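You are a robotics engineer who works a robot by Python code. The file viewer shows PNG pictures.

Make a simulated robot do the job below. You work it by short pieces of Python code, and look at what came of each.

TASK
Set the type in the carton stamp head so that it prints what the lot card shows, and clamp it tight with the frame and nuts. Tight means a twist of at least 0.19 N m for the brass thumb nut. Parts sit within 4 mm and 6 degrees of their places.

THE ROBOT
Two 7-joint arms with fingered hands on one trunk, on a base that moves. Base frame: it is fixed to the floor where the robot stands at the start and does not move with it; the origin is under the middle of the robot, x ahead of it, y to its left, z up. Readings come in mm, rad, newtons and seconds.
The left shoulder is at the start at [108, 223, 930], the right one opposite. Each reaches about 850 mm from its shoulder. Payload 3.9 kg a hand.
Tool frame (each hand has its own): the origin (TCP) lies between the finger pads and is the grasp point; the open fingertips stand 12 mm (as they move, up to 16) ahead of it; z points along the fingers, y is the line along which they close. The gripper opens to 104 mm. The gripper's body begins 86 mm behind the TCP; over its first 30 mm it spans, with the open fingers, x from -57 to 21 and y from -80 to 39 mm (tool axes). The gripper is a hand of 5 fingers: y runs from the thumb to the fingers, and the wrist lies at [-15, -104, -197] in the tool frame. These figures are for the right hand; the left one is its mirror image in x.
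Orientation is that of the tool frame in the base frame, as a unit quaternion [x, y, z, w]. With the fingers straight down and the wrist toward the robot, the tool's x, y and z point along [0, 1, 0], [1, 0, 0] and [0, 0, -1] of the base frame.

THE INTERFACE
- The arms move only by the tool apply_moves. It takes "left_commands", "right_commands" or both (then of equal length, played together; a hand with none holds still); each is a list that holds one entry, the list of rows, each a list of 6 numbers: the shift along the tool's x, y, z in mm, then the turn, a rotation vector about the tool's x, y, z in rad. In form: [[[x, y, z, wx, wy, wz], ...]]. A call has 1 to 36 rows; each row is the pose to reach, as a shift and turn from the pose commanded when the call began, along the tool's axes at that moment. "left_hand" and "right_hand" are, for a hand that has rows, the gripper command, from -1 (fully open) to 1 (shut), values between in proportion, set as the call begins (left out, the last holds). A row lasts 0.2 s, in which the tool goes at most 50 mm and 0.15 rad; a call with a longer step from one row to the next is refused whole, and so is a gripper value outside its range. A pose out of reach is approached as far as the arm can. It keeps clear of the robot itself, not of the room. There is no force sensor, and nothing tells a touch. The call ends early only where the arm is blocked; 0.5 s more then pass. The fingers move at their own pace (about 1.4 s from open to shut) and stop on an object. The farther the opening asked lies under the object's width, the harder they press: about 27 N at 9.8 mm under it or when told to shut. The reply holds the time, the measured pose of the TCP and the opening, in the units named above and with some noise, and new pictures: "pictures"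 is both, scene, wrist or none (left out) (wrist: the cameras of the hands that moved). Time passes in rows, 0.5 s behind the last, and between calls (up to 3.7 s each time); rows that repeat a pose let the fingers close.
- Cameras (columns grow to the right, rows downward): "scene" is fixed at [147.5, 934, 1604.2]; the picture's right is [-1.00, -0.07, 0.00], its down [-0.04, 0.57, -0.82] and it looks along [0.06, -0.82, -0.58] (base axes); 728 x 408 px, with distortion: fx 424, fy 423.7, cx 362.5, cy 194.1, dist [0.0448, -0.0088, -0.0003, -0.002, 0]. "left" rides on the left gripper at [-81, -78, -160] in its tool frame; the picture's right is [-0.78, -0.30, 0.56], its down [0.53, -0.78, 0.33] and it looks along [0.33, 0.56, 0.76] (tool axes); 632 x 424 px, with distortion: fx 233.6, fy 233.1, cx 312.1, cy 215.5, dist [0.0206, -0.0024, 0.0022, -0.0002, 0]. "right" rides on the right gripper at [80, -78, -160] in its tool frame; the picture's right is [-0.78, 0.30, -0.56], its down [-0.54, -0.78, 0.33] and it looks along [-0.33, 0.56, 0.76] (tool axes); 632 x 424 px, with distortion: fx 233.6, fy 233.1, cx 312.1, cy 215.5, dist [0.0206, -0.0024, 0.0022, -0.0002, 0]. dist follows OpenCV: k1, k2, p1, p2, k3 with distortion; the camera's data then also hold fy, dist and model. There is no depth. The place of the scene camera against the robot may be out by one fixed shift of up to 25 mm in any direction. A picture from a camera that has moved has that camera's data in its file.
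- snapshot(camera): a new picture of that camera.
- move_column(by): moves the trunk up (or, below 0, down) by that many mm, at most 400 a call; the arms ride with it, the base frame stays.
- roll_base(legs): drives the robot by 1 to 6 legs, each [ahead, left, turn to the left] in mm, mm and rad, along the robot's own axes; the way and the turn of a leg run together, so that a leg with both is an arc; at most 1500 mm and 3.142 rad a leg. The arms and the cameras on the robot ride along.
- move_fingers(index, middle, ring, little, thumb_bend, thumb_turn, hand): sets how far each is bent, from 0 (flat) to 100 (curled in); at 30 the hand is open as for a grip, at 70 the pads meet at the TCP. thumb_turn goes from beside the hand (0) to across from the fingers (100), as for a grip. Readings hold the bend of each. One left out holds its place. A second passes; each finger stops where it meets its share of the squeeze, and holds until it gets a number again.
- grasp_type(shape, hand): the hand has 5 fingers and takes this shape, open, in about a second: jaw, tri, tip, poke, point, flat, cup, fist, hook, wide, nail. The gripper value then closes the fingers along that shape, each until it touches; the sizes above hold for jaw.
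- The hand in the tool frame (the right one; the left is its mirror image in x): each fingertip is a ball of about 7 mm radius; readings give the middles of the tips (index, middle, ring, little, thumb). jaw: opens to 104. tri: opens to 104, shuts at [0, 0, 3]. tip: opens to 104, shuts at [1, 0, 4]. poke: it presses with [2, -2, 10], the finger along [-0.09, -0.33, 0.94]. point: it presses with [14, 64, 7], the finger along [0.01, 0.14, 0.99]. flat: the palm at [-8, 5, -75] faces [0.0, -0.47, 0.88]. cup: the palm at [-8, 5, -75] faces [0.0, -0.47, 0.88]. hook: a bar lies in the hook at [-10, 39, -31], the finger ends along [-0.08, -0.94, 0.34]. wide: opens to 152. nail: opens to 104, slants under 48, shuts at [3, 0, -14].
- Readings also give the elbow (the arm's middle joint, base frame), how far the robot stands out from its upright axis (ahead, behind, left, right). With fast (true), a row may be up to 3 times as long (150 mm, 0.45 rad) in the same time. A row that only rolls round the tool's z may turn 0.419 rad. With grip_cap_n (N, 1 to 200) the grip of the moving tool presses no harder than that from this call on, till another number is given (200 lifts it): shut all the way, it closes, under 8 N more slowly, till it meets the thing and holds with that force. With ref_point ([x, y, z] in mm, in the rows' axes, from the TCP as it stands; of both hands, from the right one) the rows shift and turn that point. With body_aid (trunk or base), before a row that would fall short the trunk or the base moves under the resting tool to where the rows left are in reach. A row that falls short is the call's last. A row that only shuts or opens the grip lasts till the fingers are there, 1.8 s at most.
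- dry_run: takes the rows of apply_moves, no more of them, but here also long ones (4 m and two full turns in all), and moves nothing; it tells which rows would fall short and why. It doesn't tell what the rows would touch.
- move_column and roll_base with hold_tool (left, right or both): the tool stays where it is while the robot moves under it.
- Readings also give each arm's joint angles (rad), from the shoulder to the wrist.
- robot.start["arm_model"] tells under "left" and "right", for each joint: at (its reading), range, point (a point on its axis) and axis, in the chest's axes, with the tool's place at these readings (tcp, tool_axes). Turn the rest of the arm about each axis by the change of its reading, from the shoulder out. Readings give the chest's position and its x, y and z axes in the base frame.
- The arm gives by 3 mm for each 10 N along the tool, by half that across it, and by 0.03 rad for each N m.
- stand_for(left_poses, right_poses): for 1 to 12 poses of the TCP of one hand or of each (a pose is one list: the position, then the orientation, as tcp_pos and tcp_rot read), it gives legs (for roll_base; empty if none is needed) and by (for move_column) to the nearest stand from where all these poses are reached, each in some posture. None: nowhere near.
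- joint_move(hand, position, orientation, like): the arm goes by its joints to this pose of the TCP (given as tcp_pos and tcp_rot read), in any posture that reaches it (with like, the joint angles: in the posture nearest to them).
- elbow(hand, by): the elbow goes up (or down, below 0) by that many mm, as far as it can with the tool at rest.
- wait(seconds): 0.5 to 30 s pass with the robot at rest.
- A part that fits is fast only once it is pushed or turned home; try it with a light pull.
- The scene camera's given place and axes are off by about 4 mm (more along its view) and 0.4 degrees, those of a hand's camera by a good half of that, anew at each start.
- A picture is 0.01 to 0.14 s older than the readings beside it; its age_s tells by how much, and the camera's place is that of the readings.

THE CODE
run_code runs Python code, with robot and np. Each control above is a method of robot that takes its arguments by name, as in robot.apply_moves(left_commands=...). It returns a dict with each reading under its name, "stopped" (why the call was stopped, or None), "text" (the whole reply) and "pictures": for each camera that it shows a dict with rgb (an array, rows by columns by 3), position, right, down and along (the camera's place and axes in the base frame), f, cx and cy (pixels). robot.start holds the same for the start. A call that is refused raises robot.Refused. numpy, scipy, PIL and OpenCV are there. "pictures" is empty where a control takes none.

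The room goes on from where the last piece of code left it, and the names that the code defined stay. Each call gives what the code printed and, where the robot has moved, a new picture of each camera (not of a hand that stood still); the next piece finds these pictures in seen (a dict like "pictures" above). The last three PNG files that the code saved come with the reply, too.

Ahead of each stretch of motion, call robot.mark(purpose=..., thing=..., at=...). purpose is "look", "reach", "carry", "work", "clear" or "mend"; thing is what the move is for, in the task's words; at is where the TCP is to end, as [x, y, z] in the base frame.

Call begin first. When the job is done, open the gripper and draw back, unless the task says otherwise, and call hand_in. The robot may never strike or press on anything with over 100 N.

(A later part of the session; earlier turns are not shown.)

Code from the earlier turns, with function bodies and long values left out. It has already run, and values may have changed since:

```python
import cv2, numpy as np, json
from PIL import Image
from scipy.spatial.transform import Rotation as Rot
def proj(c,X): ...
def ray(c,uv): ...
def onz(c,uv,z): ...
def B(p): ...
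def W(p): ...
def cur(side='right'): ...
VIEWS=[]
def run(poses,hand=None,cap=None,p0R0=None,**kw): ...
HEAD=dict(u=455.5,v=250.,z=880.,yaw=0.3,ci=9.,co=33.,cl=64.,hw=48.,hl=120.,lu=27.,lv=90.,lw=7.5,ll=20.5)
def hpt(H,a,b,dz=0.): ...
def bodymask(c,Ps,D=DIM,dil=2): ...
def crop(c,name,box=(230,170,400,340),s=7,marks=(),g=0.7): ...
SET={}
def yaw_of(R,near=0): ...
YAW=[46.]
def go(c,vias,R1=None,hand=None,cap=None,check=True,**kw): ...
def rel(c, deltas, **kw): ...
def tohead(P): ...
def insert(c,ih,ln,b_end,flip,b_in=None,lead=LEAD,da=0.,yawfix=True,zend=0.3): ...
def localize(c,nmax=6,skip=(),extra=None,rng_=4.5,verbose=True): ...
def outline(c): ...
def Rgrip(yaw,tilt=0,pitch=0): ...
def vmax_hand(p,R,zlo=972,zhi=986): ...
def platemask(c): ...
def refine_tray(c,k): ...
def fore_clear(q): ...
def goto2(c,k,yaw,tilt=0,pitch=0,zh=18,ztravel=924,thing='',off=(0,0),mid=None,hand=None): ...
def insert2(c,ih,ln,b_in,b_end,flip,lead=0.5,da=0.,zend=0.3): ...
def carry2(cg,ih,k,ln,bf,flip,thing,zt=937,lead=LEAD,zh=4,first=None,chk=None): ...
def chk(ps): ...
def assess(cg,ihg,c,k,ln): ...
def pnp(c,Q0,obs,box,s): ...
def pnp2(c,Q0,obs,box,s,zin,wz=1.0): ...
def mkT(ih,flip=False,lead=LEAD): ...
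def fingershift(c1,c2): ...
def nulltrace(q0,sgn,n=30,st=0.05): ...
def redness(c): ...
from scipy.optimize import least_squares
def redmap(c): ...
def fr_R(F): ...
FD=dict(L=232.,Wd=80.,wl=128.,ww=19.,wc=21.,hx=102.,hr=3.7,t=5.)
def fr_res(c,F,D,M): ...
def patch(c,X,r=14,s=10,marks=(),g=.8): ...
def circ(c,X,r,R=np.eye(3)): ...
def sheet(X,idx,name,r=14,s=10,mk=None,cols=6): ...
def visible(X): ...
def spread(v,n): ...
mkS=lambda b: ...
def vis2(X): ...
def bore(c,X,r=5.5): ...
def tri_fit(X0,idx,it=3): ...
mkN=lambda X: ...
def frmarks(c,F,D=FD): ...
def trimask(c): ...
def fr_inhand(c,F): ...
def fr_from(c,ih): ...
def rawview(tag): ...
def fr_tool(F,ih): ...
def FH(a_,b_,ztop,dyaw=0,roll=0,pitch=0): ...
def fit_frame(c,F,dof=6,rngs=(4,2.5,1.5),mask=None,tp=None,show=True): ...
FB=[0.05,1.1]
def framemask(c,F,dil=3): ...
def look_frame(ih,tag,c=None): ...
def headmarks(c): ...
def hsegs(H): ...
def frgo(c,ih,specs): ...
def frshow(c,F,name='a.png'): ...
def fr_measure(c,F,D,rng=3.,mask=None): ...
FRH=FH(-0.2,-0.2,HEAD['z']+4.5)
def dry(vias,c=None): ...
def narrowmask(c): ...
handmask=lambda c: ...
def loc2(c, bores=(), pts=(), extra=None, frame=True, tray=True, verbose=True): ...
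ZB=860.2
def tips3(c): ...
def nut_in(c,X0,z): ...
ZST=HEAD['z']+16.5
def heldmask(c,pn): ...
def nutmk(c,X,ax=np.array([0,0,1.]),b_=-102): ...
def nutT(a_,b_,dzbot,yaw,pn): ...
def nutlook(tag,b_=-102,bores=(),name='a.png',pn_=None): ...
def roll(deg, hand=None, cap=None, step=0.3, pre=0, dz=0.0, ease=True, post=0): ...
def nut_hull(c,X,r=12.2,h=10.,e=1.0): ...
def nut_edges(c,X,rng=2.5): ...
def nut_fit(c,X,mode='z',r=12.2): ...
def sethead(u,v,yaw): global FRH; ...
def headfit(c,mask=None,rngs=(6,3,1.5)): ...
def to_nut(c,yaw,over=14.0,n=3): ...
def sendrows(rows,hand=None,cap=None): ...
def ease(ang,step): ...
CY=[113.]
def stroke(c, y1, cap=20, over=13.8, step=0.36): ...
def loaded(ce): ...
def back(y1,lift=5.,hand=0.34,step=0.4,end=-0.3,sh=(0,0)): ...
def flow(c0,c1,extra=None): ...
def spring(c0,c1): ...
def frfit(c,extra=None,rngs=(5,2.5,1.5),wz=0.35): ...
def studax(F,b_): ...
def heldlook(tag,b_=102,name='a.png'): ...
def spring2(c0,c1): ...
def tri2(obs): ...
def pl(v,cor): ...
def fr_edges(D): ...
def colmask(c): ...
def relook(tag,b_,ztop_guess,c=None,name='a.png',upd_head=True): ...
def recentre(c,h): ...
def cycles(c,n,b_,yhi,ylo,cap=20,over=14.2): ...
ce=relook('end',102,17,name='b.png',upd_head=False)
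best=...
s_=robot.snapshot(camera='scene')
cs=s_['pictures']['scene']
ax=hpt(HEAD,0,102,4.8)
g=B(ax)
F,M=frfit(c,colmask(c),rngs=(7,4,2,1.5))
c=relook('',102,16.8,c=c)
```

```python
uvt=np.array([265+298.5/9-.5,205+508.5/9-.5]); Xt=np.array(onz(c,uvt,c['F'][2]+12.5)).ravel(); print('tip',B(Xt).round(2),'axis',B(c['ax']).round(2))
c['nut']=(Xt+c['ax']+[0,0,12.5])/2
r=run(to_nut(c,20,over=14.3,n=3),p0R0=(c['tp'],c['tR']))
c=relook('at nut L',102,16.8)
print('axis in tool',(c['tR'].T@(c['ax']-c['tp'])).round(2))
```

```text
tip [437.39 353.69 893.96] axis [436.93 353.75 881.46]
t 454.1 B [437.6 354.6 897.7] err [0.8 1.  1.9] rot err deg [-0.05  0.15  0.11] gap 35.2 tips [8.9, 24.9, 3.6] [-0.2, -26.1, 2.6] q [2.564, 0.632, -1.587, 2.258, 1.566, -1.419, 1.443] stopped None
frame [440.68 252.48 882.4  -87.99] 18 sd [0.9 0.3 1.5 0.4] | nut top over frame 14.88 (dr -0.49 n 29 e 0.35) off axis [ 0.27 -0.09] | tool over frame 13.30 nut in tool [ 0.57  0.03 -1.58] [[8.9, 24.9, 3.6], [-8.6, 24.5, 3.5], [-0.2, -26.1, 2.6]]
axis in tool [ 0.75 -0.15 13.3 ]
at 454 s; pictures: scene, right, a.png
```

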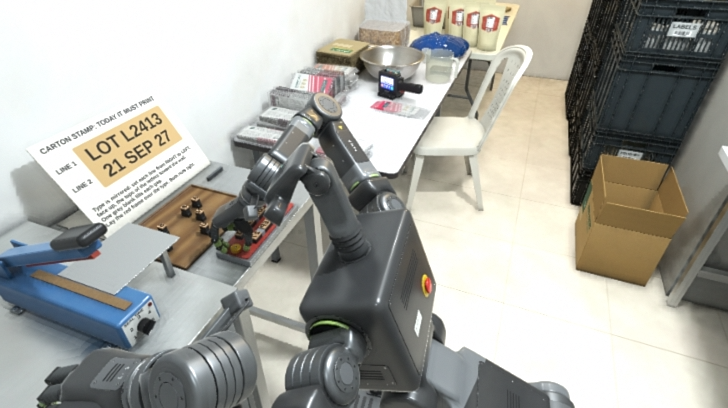

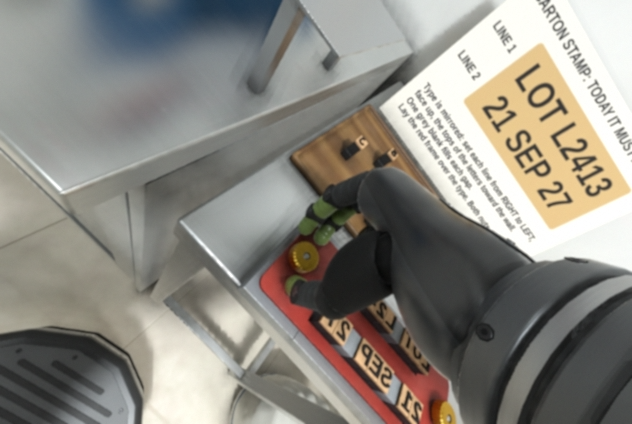

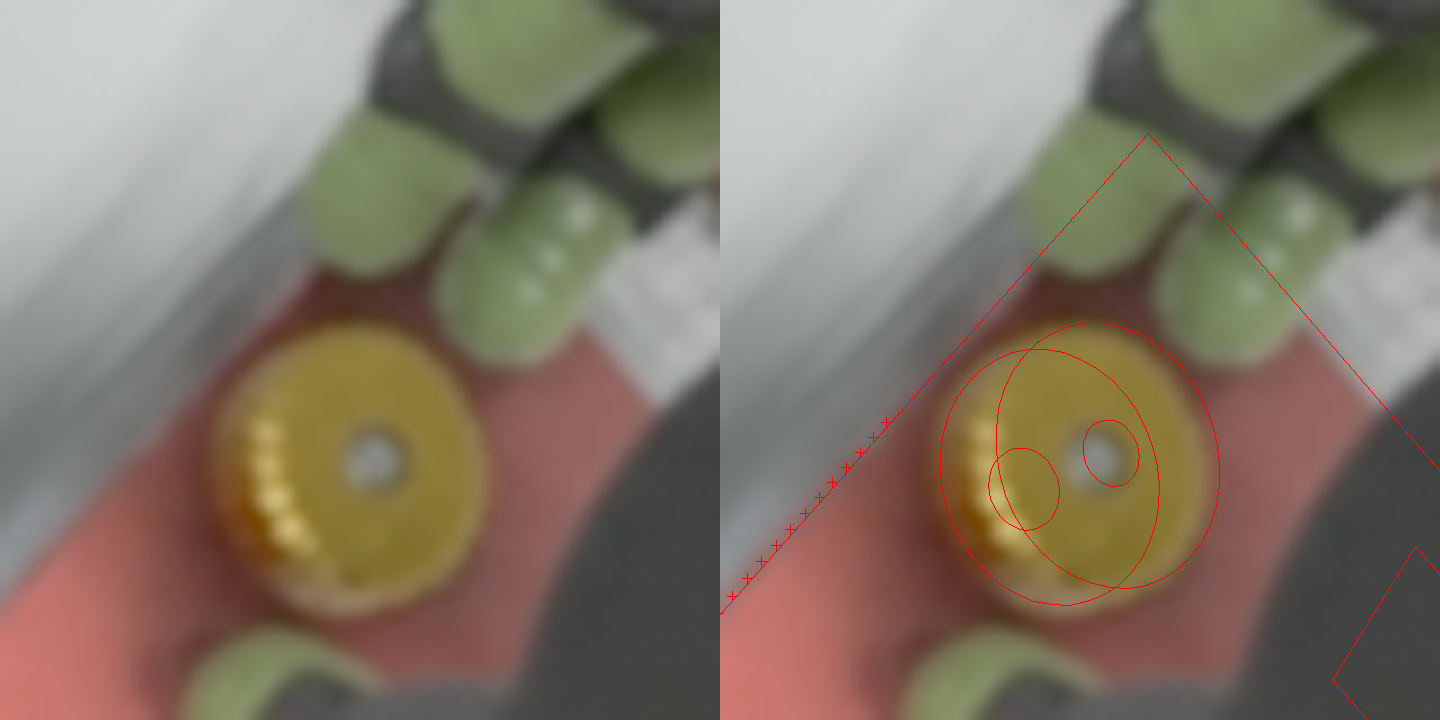

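```python
cOpen=c
robot.mark(purpose='mend',thing='carton stamp head',at=[float(x) for x in W(np.array([459.3,349.3,896.]))])
d=np.array([23.,-4.4,0]); ps=[(c['tp'],c['tR'])]+[(c['tp']+W(d*f),Rot.from_euler('z',np.radians(-5*f)).as_matrix()@c['tR']) for f in (0.12,0.36,0.64,0.88,1.0)]
r=run(ps,hand=1,cap=18,p0R0=(c['tp'],c['tR'])); CY[0]=YAW[0]=15
c=rawview('slid L'); sethead(449.5,248,-5)
F,M=frfit(c,colmask(c),rngs=(8,4,2,1.5),wz=1.); print(c['tips'][[0,1,4]])
Image.fromarray(crop(c,None,box=(130,130,480,424),s=3,g=.7,marks=frmarks(c,F))).save('b.png')
Image.fromarray(crop(c,None,box=(265,205,345,285),s=9,g=.6)).save('a.png')
```

```text
t 456.7 B [459.9 350.7 895.7] err [-0.8  1.1 -0. ] rot err deg [0.59 0.08 0.09] gap 13.5 tips [9.0, 13.6, 4.9] [-0.2, -17.8, 3.2] q [2.578, 0.628, -1.632, 2.206, 1.548, -1.426, 1.468] stopped None
frame [450.89 249.55 882.38 -93.51] 21 sd [0.54 0.12 0.3  0.34] rms 0.12
[[  9.   13.6   4.9]
 [ -8.5  12.2   3.2]
 [ -0.2 -17.8   3.2]]
at 457 s; pictures: scene, right, b.png, a.png
```

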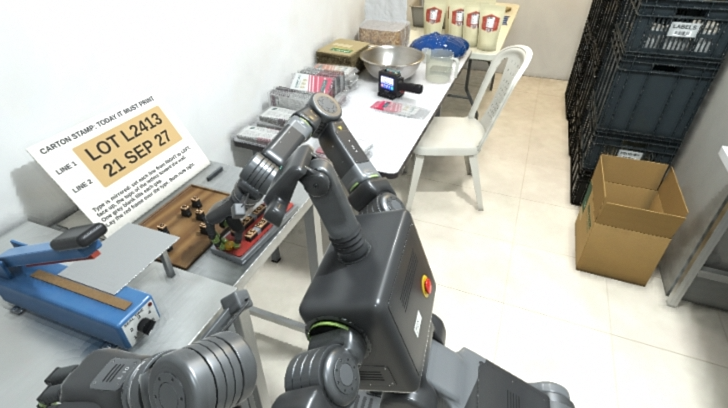

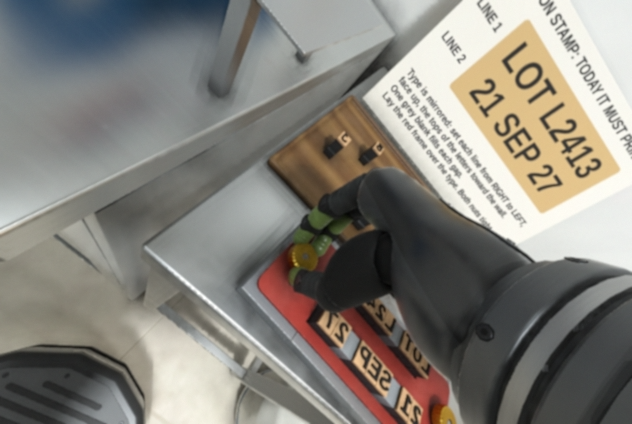

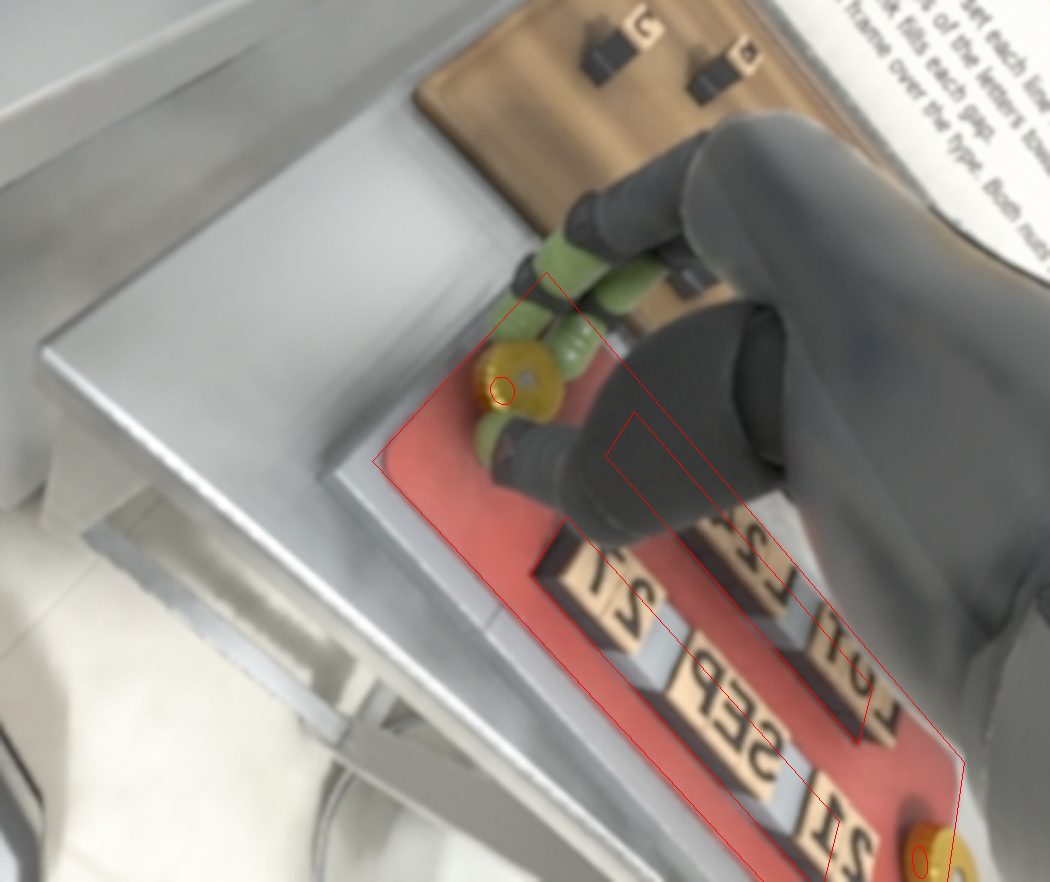

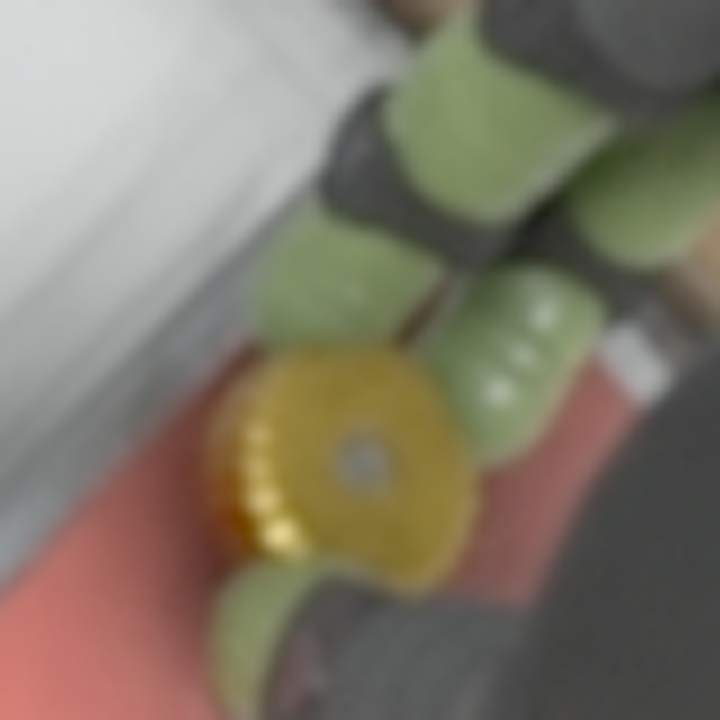

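```python
sethead(449.8,249.4,-4.3); cG=c
robot.mark(purpose='work',thing='brass thumb nut',at=[float(x) for x in cur()[0]])
def twist(deg,cap=None,sh=(0,0,0),n=2,name='a.png'):
    ang=np.radians(deg); sh=np.array(sh,float)
    r=sendrows([np.r_[sh*s,0,0,ang*s] for s in np.arange(1,n+1)/n],1 if cap else None,cap); CY[0]-=deg; YAW[0]=CY[0]
    c=rawview('twist'); T=c['tips'][[0,1,4]]; s=least_squares(lambda x:np.hypot(T[:,0]-x[0],T[:,1]-x[1])-x[2],[0,0,17])
    print('t',r['time_s'],'B',B(c['tcp']).round(1),'lag %.2f'%(yaw_of(c['R'],CY[0])-CY[0]),'tips',T.tolist(),'circle',s.x.round(1),'gap',r['right_finger_gap'],r['stopped'])
    Image.fromarray(np.hstack([crop(v,None,box=(265,205,345,285),s=9,g=.6) for v in VIEWS[-2:]])).save(name)
    return c
print('lag before %.2f'%(yaw_of(c['R'],15)-15))
c=twist(18,cap=24)
```

```text
lag before 0.25
t 457.5 B [460.  350.6 895.3] lag 0.22 tips [[10.1, 13.0, 4.0], [-9.4, 12.5, 3.2], [-0.2, -17.8, 3.0]] circle [ 0.7 -1.  16.8] gap 13.9 None
at 458 s; pictures: scene, right, a.png
```

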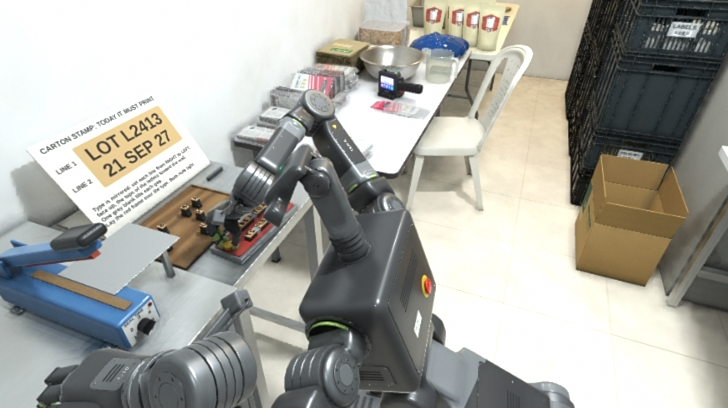

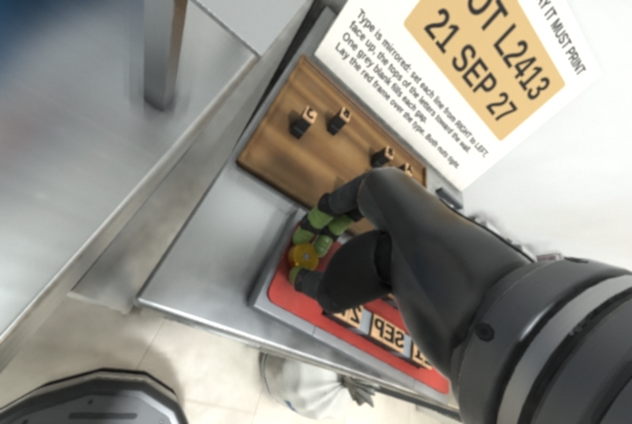

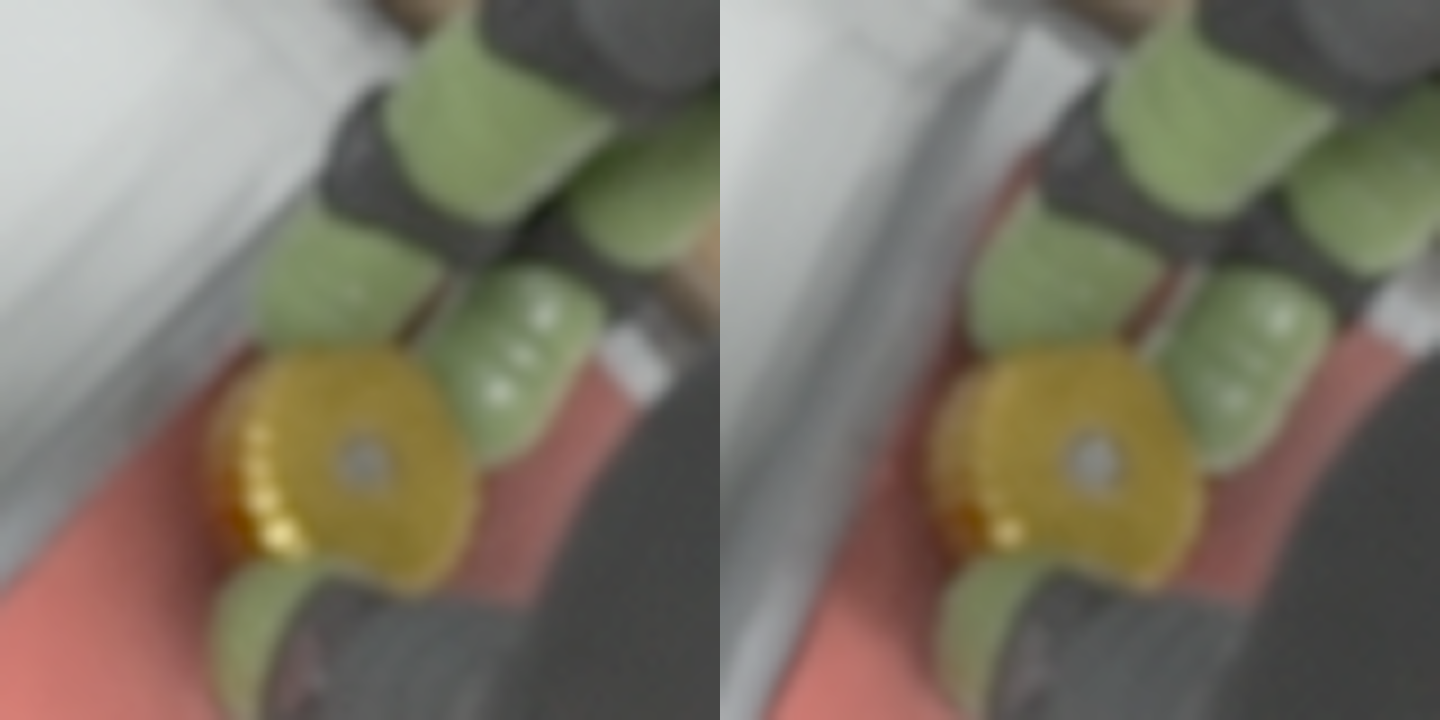

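```python
def state(c):
    T=c['tips'][[0,1,4]]; s=least_squares(lambda x:np.hypot(T[:,0]-x[0],T[:,1]-x[1])-x[2],[0,0,17]); return yaw_of(c['R'],CY[0])-CY[0],T[2,0]-(T[0,0]+T[1,0])/2,s.x
for k in range(2):
    c=twist(36,cap=21 if k==0 else None,n=3); lag,sh,cc_=state(c)
    if lag>0.5 or abs(sh)>1.8 or np.hypot(cc_[0],cc_[1]+.5)>2.2: print('stop'); break
```

```text
t 458.6 B [459.3 350.9 896.5] lag -0.12 tips [[9.7, 12.3, 4.1], [-9.3, 12.9, 3.3], [-1.3, -18.8, 2.8]] circle [-0.3 -1.7 17.2] gap 13.2 None
t 459.7 B [459.4 351.  896.4] lag 0.02 tips [[9.7, 12.3, 4.1], [-9.3, 12.9, 3.3], [-2.2, -17.6, 3.0]] circle [-0.2 -1.1 16.7] gap 13.2 None
stop
at 460 s; pictures: scene, right, a.png
```

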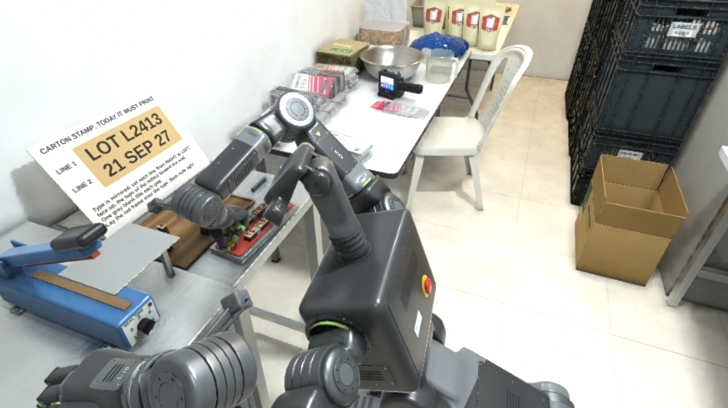

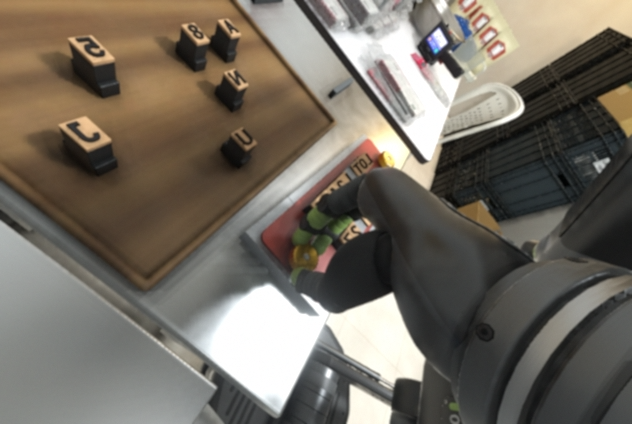

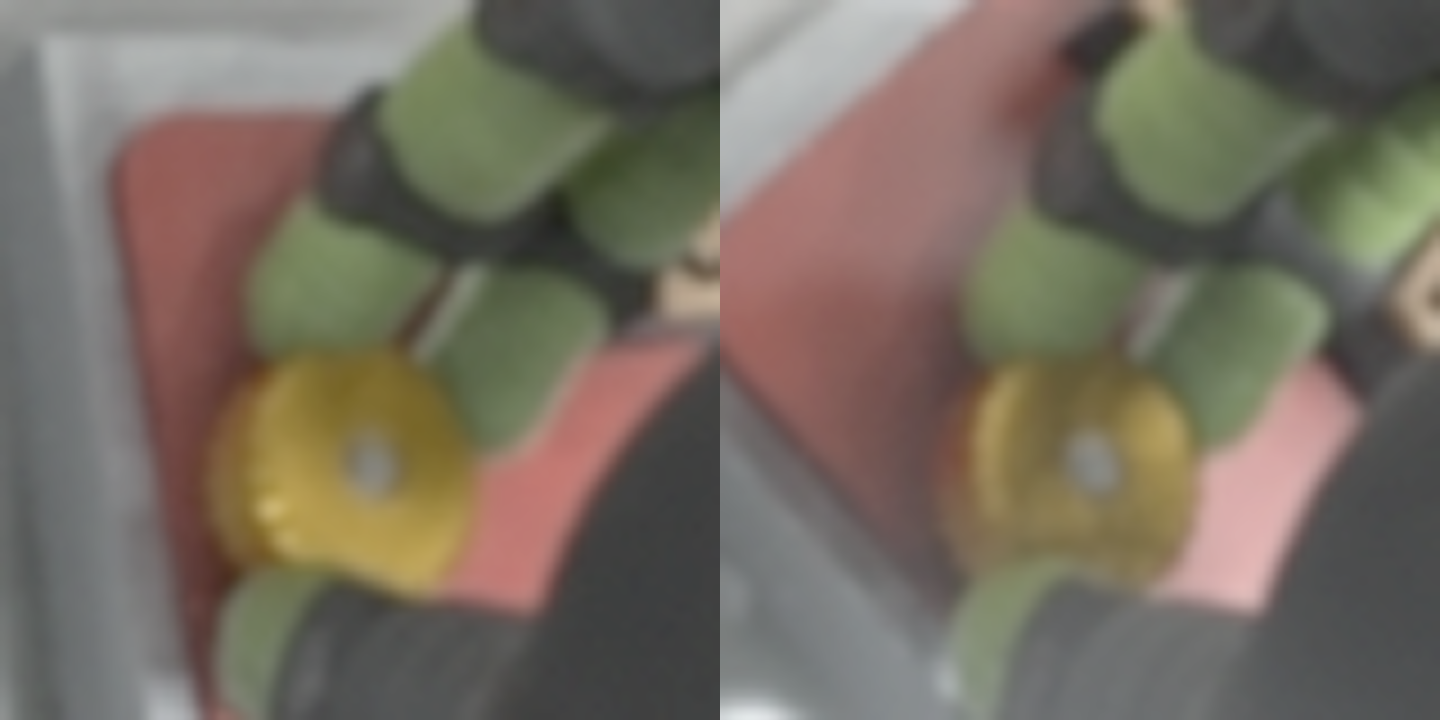

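```python
def spring(c0,c1,show=None):
    p0,p1=flow(c0,c1); hm=cv2.dilate((narrowmask(c0)|narrowmask(c1)).astype(np.uint8),np.ones((15,15),np.uint8))>0
    k=~hm[p0[:,1].astype(int),p0[:,0].astype(int)]; p0,p1=p0[k],p1[k]
    d=np.array(ray(c0,p0)); P0=c0['position']; dz=np.minimum(d[:,2],-1e-3)
    t=(868-P0[2])/dz; Xb=np.array([B(x) for x in P0+d*t[:,None]])
    Xt=np.array([B(x) for x in P0+d*((888-P0[2])/dz)[:,None]]); onhead=np.array([abs(tohead(x)[0])<55 and abs(tohead(x)[1])<128 for x in Xt])
    bench=(Xb[:,0]>400)&(Xb[:,0]<800)&(Xb[:,1]>0)&(Xb[:,1]<430); mid=(Xb[:,0]>380)&~bench
    t=np.where(bench,t,np.where(mid,np.minimum(t,600),np.minimum((50-P0[2])/dz,1500))); X=(P0+d*t[:,None])[~onhead]; p1=p1[~onhead]
    def f(x):
        R=Rot.from_rotvec(W(np.radians(x[:3]))).as_matrix(); Y=(X-c0['tp']-W(x[3:]))@R+c0['tp']
        return (proj(c0,Y)-p1).ravel()
    s=least_squares(f,np.zeros(6),loss='soft_l1',f_scale=.15); sd=np.sqrt(np.diag(np.linalg.pinv(s.jac.T@s.jac)))*.2
    print('n',len(X),'near',int((bench&~onhead).sum()),'turn deg (u,v,z)',s.x[:3].round(3),'TCP shift',s.x[3:].round(2),'sd',sd.round(2),'mad %.2f'%np.median(abs(s.fun)),'-> twist %.2f N m'%(np.radians(-s.x[2])/0.03)); return s.x
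def release(c):
    r=sendrows([np.zeros(6)],0.33); cU=rawview('released'); print('t',r['time_s'],'lag',round(yaw_of(cU['R'],CY[0])-CY[0],2),cU['tips'][[0,1,4]].tolist()); spring(c,cU); return cU
cT=c; cU=release(c); c=relook('',102,16.8,c=cU)
```

```text
t 461.3 lag -0.09 [[8.8, 25.5, 3.5], [-8.6, 24.3, 3.8], [-0.3, -25.8, 3.5]]
n 261 near 73 turn deg (u,v,z) [-0.095  0.105 -0.217] TCP shift [ 0.26  0.02 -0.1 ] sd [0.01 0.01 0.01 0.05 0.04 0.06] mad 0.14 -> twist 0.13 N m
frame [449.74 248.54 880.27 -94.35] 29 sd [0.1 0.2 0.2 0.1] | nut top over frame 12.78 (dr -0.76 n 25 e 0.83) off axis [ 0.43 -0.28] | tool over frame 14.97 nut in tool [-1.31  0.13  2.2 ] [[8.8, 25.5, 3.5], [-8.6, 24.3, 3.8], [-0.3, -25.8, 3.5]]
at 461 s; pictures: scene, right, a.png
```

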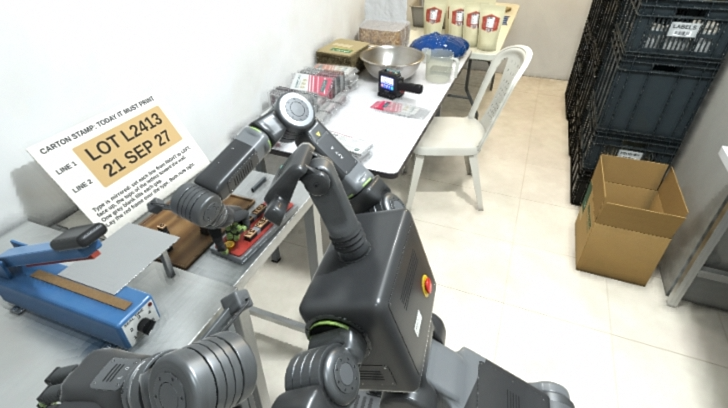

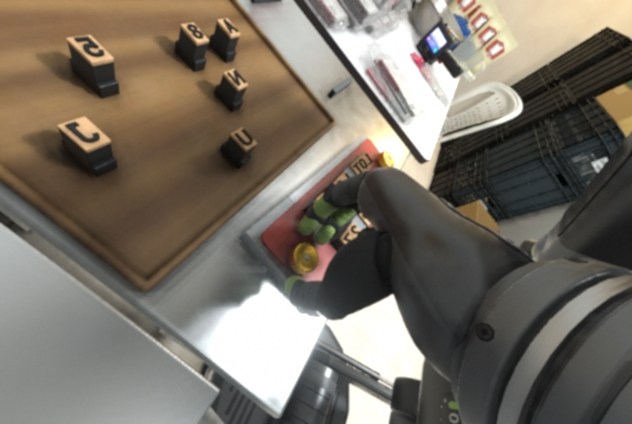

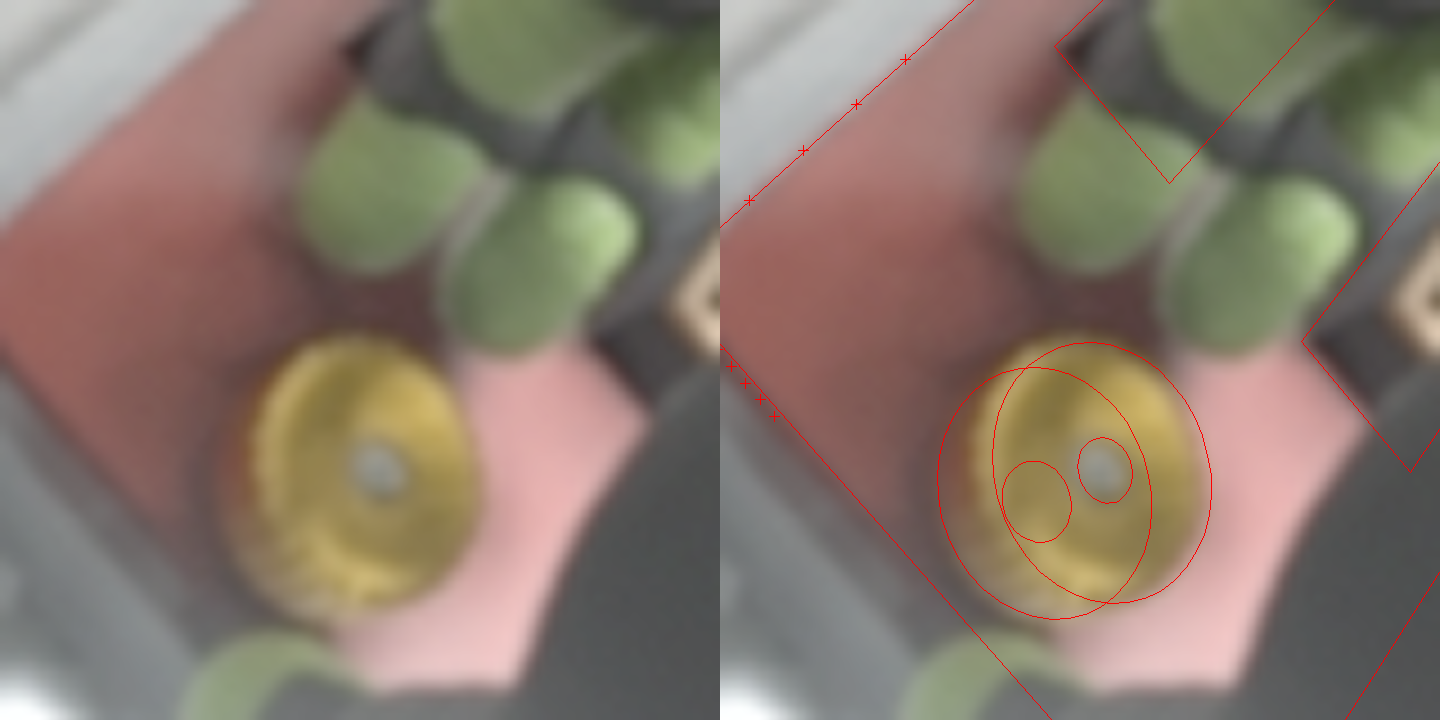

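```python
back(45,end=-0.3,sh=(-0.5,-0.2))
c=relook('at nut L',102,16.8)
def tipuv(c,guess=(306.6,255.6)):
    a_=c['rgb'].astype(float); Y,Xx=np.mgrid[:424,:632]; g=np.array(guess)
    for _ in range(3):
        m=np.hypot(Xx-g[0],Y-g[1])<5.5; yl=(a_[...,0]+a_[...,1])/2-a_[...,2]; yl=yl/(a_.mean(-1)+1); hi=np.percentile(yl[m],80); lo=yl[m].min(); w=np.clip((hi-yl)/(hi-lo)-.35,0,1)*m
        g=np.array([(w*Xx).sum(),(w*Y).sum()])/w.sum()
    return g
def tip_in_tool(c,z=1.8):
    uv=tipuv(c); X=np.array(onz(c,uv,(c['tp']+c['tR']@np.r_[0,0,z])[2])).ravel(); return uv.round(2),(c['tR'].T@(X-c['tp'])).round(2)
for v in VIEWS[-7:]: print(v['tag'],tip_in_tool(v))
```

```text
back t 463.8 B [459.3 351.  896.2] lag 0.07 None
frame [450.82 247.9  882.41 -94.31] 20 sd [0.8 0.2 1.5 0.3] | nut top over frame 15.43 (dr -0.82 n 24 e 0.50) off axis [-0.16 -0.58] | tool over frame 13.13 nut in tool [ 1.15 -0.19 -2.29] [[8.5, 24.7, 4.4], [-8.6, 24.3, 3.8], [-0.6, -24.2, 2.4]]
at nut L (array([306.01, 255.69]), array([0.34, 0.14, 1.8 ]))
slid L (array([304.93, 256.02]), array([ 1.16, -0.61,  1.81]))
twist (array([305.97, 255.96]), array([ 0.29, -0.08,  1.8 ]))
twist (array([305.88, 256.55]), array([ 0.19, -0.59,  1.8 ]))
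twist (array([305.91, 256.24]), array([ 0.26, -0.33,  1.8 ]))
released (array([306.52, 256.77]), array([-0.43, -0.46,  1.8 ]))
at nut L (array([305.98, 254.7 ]), array([0.67, 0.9 , 1.8 ]))
at 464 s; pictures: scene, right, a.png
```

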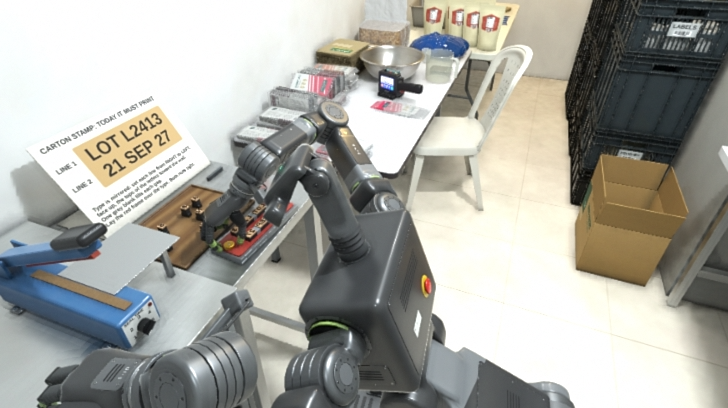

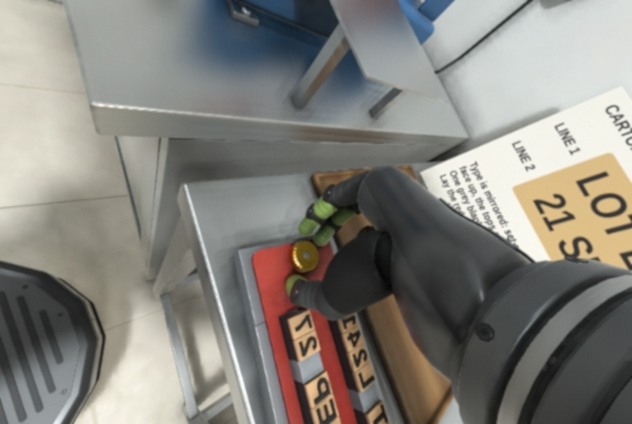

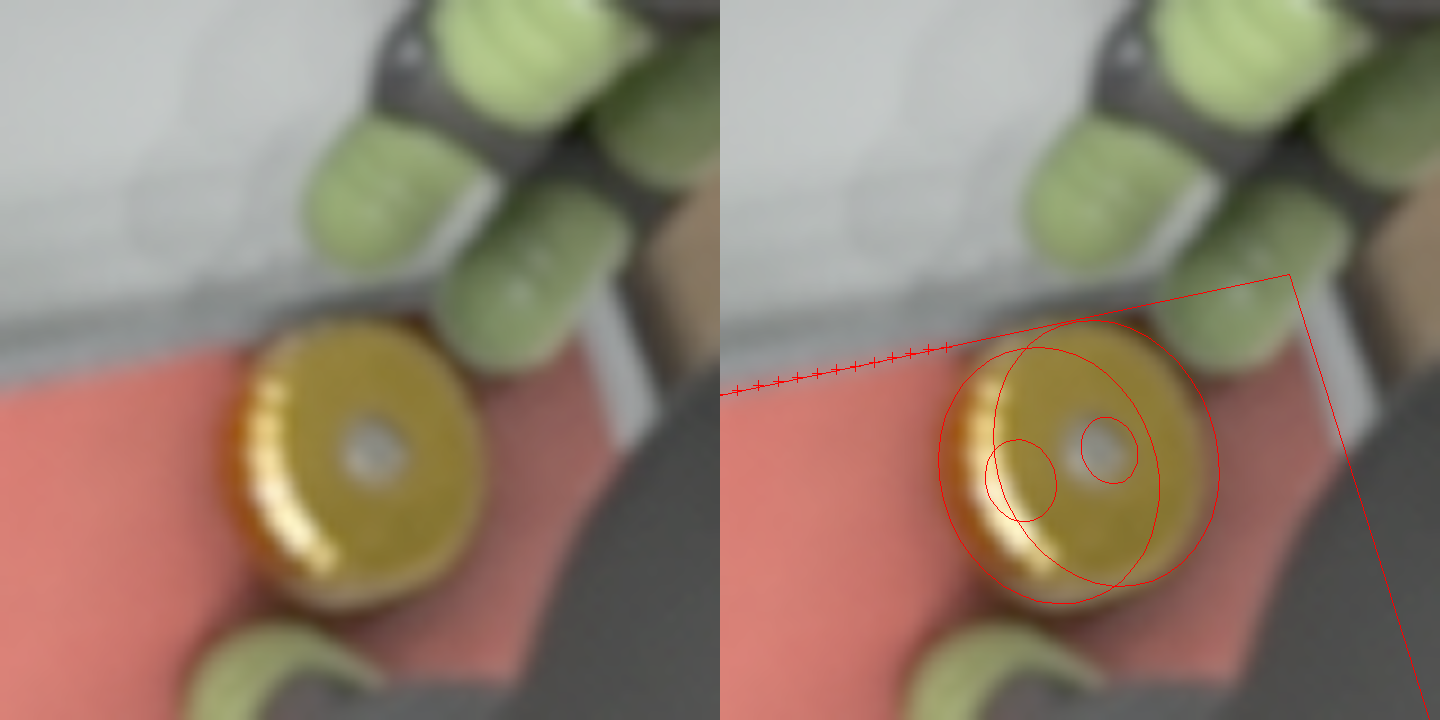

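```python
def grip_twist(c,deg,cap,dz=0.,n=3,aim=(0.25,-0.1)):
    d=np.r_[tip_in_tool(c)[1][:2]-aim,dz]; ang=np.radians(deg)
    r=sendrows([np.r_[d,0,0,0]]*2+[np.r_[d,0,0,ang*s] for s in np.arange(1,n+1)/n],1,cap); CY[0]-=deg; YAW[0]=CY[0]
    c=rawview('twist'); T=c['tips'][[0,1,4]]; lag,sh,cc_=state(c)
    print('t',r['time_s'],'corr',d.round(1),'B',B(c['tcp']).round(1),'lag %.2f shear %.1f'%(lag,sh),'tips',T.tolist(),'circle',cc_.round(1),'tip',tip_in_tool(c),r['stopped'])
    Image.fromarray(np.hstack([crop(v,None,box=(265,205,345,285),s=9,g=.6) for v in VIEWS[-2:]])).save('a.png'); return c
c=grip_twist(c,30,24)
```

```text
t 465.3 corr [0.4 1.  0. ] B [457.8 350.  895.9] lag -0.08 shear -0.3 tips [[8.4, 14.9, 2.6], [-7.8, 13.9, 3.7], [0.0, -16.8, 1.9]] circle [ 1.2 -0.2 16.7] tip (array([306.79, 254.65]), array([-0.02,  1.31,  1.8 ])) None
at 465 s; pictures: scene, right, a.png
```

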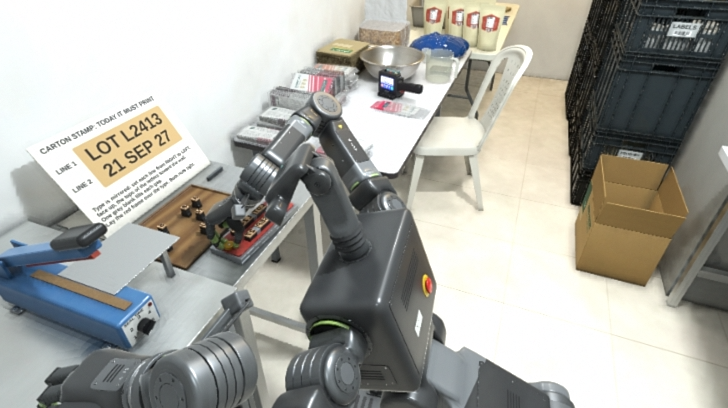

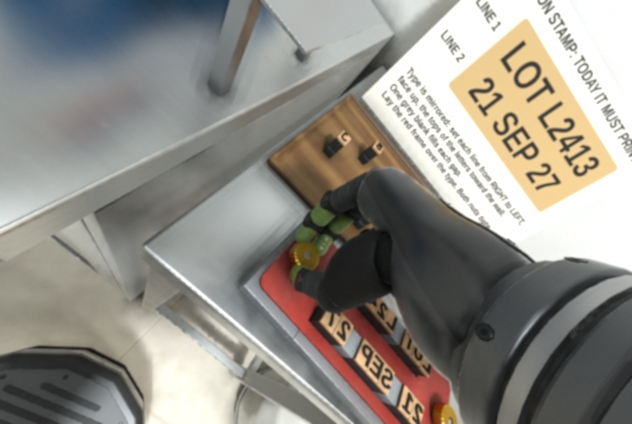

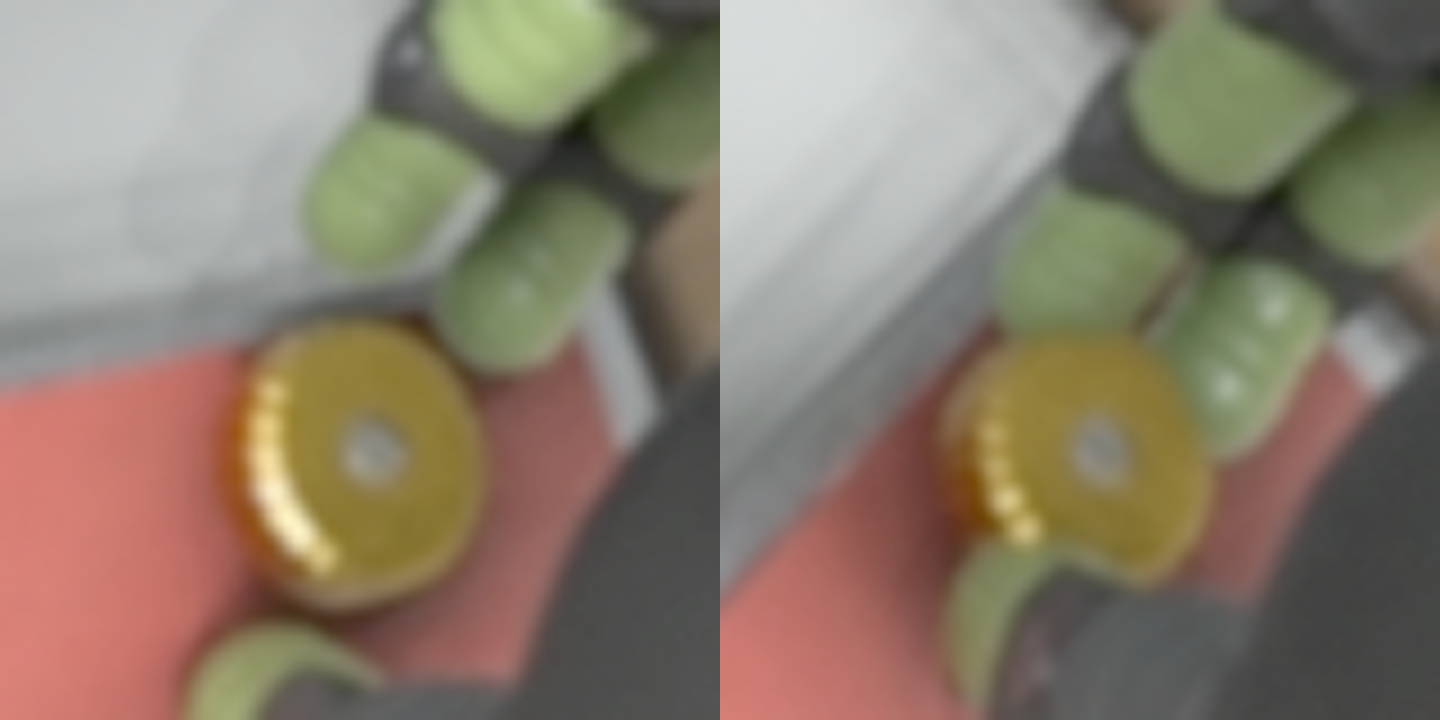

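```python
print('bench z',ZB,'stud',ZST)
for k in range(3):
    c=twist(30,n=3); lag,sh,cc_=state(c); print('   tip',tip_in_tool(c),'shear %.1f'%sh)
    if lag>0.5 or abs(sh)>2.5 or np.hypot(cc_[0],cc_[1]+.5)>2.5: print('stop'); break
```

```text
bench z 860.2 stud 894.0825939560393
t 466.5 B [458.4 350.1 895.8] lag -0.13 tips [[7.8, 14.1, 2.7], [-7.8, 13.9, 3.1], [-1.2, -17.1, 1.8]] circle [ 0.2 -0.6 16.6] gap 16.4 None
   tip (array([306.91, 254.58]), array([-0.1 ,  1.43,  1.8 ])) shear -1.2
t 467.5 B [459.6 350.2 896.6] lag 0.07 tips [[7.8, 14.1, 2.7], [-7.8, 13.9, 3.1], [-1.2, -17.1, 1.8]] circle [ 0.2 -0.6 16.6] gap 16.3 None
   tip (array([307.09, 254.64]), array([-0.27,  1.46,  1.8 ])) shear -1.2
t 468.7 B [459.8 350.3 896.5] lag -0.09 tips [[9.0, 13.6, 3.1], [-10.5, 13.5, 2.6], [0.4, -14.8, 2.2]] circle [-0.7  1.  15.9] gap 16.2 None
   tip (array([306.55, 255.54]), array([-0.08,  0.5 ,  1.8 ])) shear 1.1
at 469 s; pictures: scene, right, a.png
```

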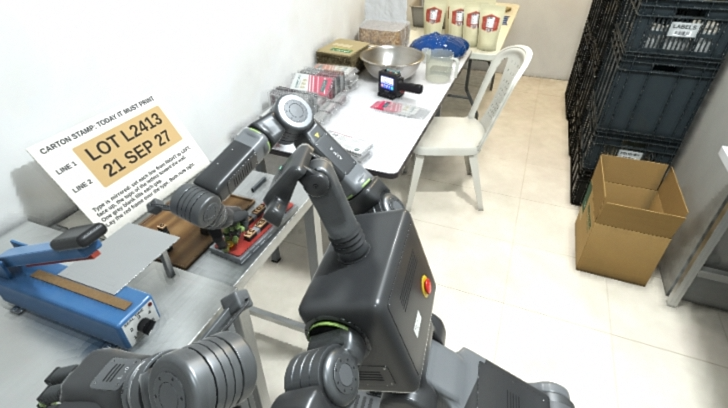

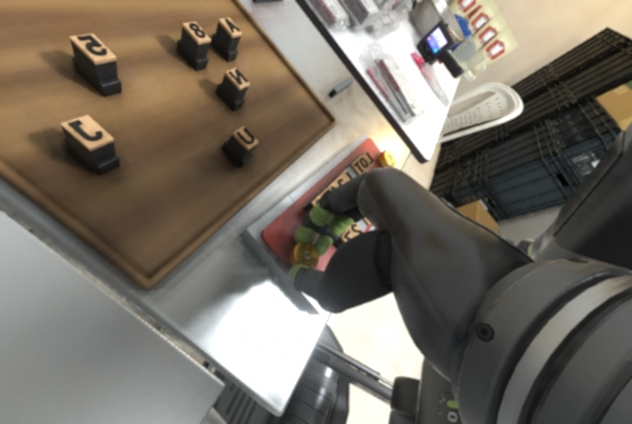

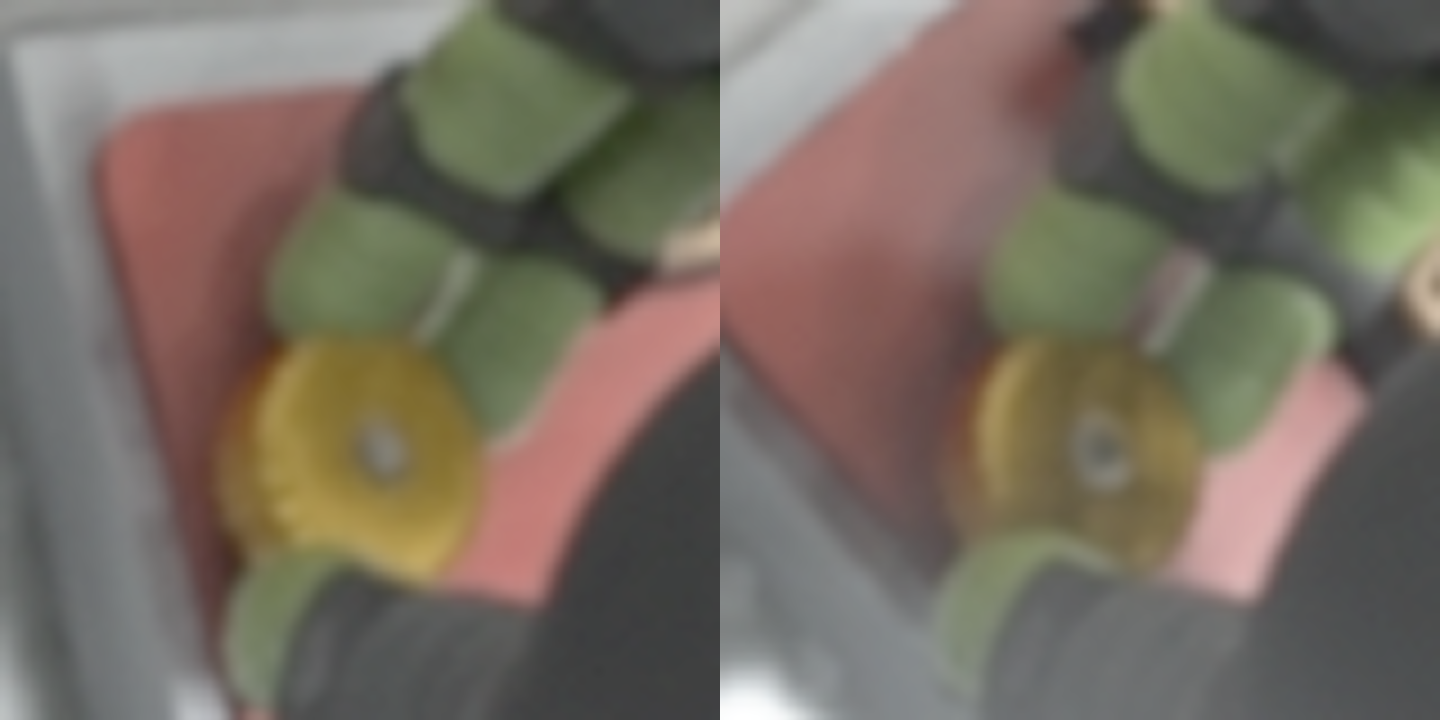

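```python
cT=c; cU=release(c); c=relook('',102,16.8,c=cU)
for i,v in enumerate(VIEWS): 
    if i>=168: print(i,v['tag'],round(yaw_of(v['R'],0)),B(v['tp']).round(1),'F' in v and v['F'][:4].round(1))
```

```text
t 470.2 lag -0.09 [[9.1, 23.8, 2.8], [-8.6, 23.5, 4.0], [-0.1, -26.0, 3.0]]
n 257 near 71 turn deg (u,v,z) [ 0.001  0.032 -0.058] TCP shift [ 0.42 -0.21  0.18] sd [0.01 0.01 0.01 0.04 0.03 0.06] mad 0.17 -> twist 0.03 N m
frame [450.07 248.5  882.7  -94.63] 34 sd [0.1 0.2 0.2 0.1] | nut top over frame 12.27 (dr -0.77 n 27 e 0.90) off axis [ 0.57 -0.45] | tool over frame 13.32 nut in tool [-0.47  0.92  1.05] [[9.1, 23.8, 2.8], [-8.6, 23.5, 4.0], [-0.1, -26.0, 3.0]]
168 at nut 113 [448.4 148.3 895.5] [452.1 249.9 882.1 -92.6]
169 end -85 [446.1 146.7 895.2] [450.5 248.1 882.4 -93.7]
170 released -85 [445.9 147.  895.7] [451.1 247.5 882.4 -93.7]
171 hover N2 110 [431.1  30.2 891. ] False
172 at N2 76 [432.1  30.  873. ] False
173 grip N2 76 [431.6  30.6 871.8] False
174 hover stud L 116 [459.1 350.5 911.2] False
175 on stud L 116 [458.1 347.6 906.3] [450.9 247.5 881.8 -93.4]
176 above stud L 116 [455.2 348.1 907.5] [448.9 247.5 881.7 -93.5]
177 on stud L 116 [456.1 348.9 903.1] [449.4 247.1 881.6 -93.5]
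178 end L1 -75 [457.3 348.9 897.5] [450.1 246.1 881.2 -93.7]
179 at nut L 125 [455.9 349.1 896.3] [449.2 247.2 882.1 -93.6]
180 end -75 [455.7 350.3 896.1] [450.8 247.  882.1 -94.1]
181 at nut 125 [455.5 350.6 896.8] [449.8 248.5 882.3 -94.1]
182 end -75 [459.8 349.6 895.4] [452.1 246.4 881.2 -94.5]
183 at nut 125 [456.6 348.5 895.7] [449.9 248.1 881.9 -94.3]
184 end -75 [460.4 350.2 895.9] [451.6 247.1 881.  -94.8]
185 at nut 125 [458.4 351.1 897.7] [451.3 248.4 882.6 -94.6]
186 end -75 [461.6 351.  895.5] [452.9 247.3 880.8 -94.6]
187 at nut 125 [461.2 350.9 895.6] [452.8 247.6 881.3 -94.5]
188 end -75 [460.6 350.3 895.6] [452.4 248.1 881.4 -95.2]
189 at nut 125 [461.6 351.3 897.3] [452.7 250.3 882.5 -95.1]
190 end -75 [461.4 350.3 895.6] [430.7 249.7 882.5 -83.6]
191 hover nut L 20 [437.8 355.1 910.9] [439.1 251.6 881.5 -88.7]
192 at nut L 20 [437.7 354.  895.7] [440.7 252.5 882.4 -88. ]
193 slid L 15 [459.1 350.5 896. ] False
194 twist -3 [458.9 350.4 896.3] False
195 twist -39 [458.5 348.8 896. ] False
196 twist -75 [459.7 348.9 895.6] False
197 released -75 [459.4 350.6 895.2] [449.7 248.5 880.3 -94.3]
198 at nut L 45 [459.5 348.6 895.5] [450.8 247.9 882.4 -94.3]
199 twist 15 [458.1 348.5 895.9] False
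200 twist -15 [458.4 351.  894.7] False
201 twist -45 [458.4 348.9 895.7] False
202 twist -75 [459.  351.1 895.9] False
203 released -75 [459.3 350.9 896. ] [450.1 248.5 882.7 -94.6]
at 470 s; pictures: scene, right, a.png
```

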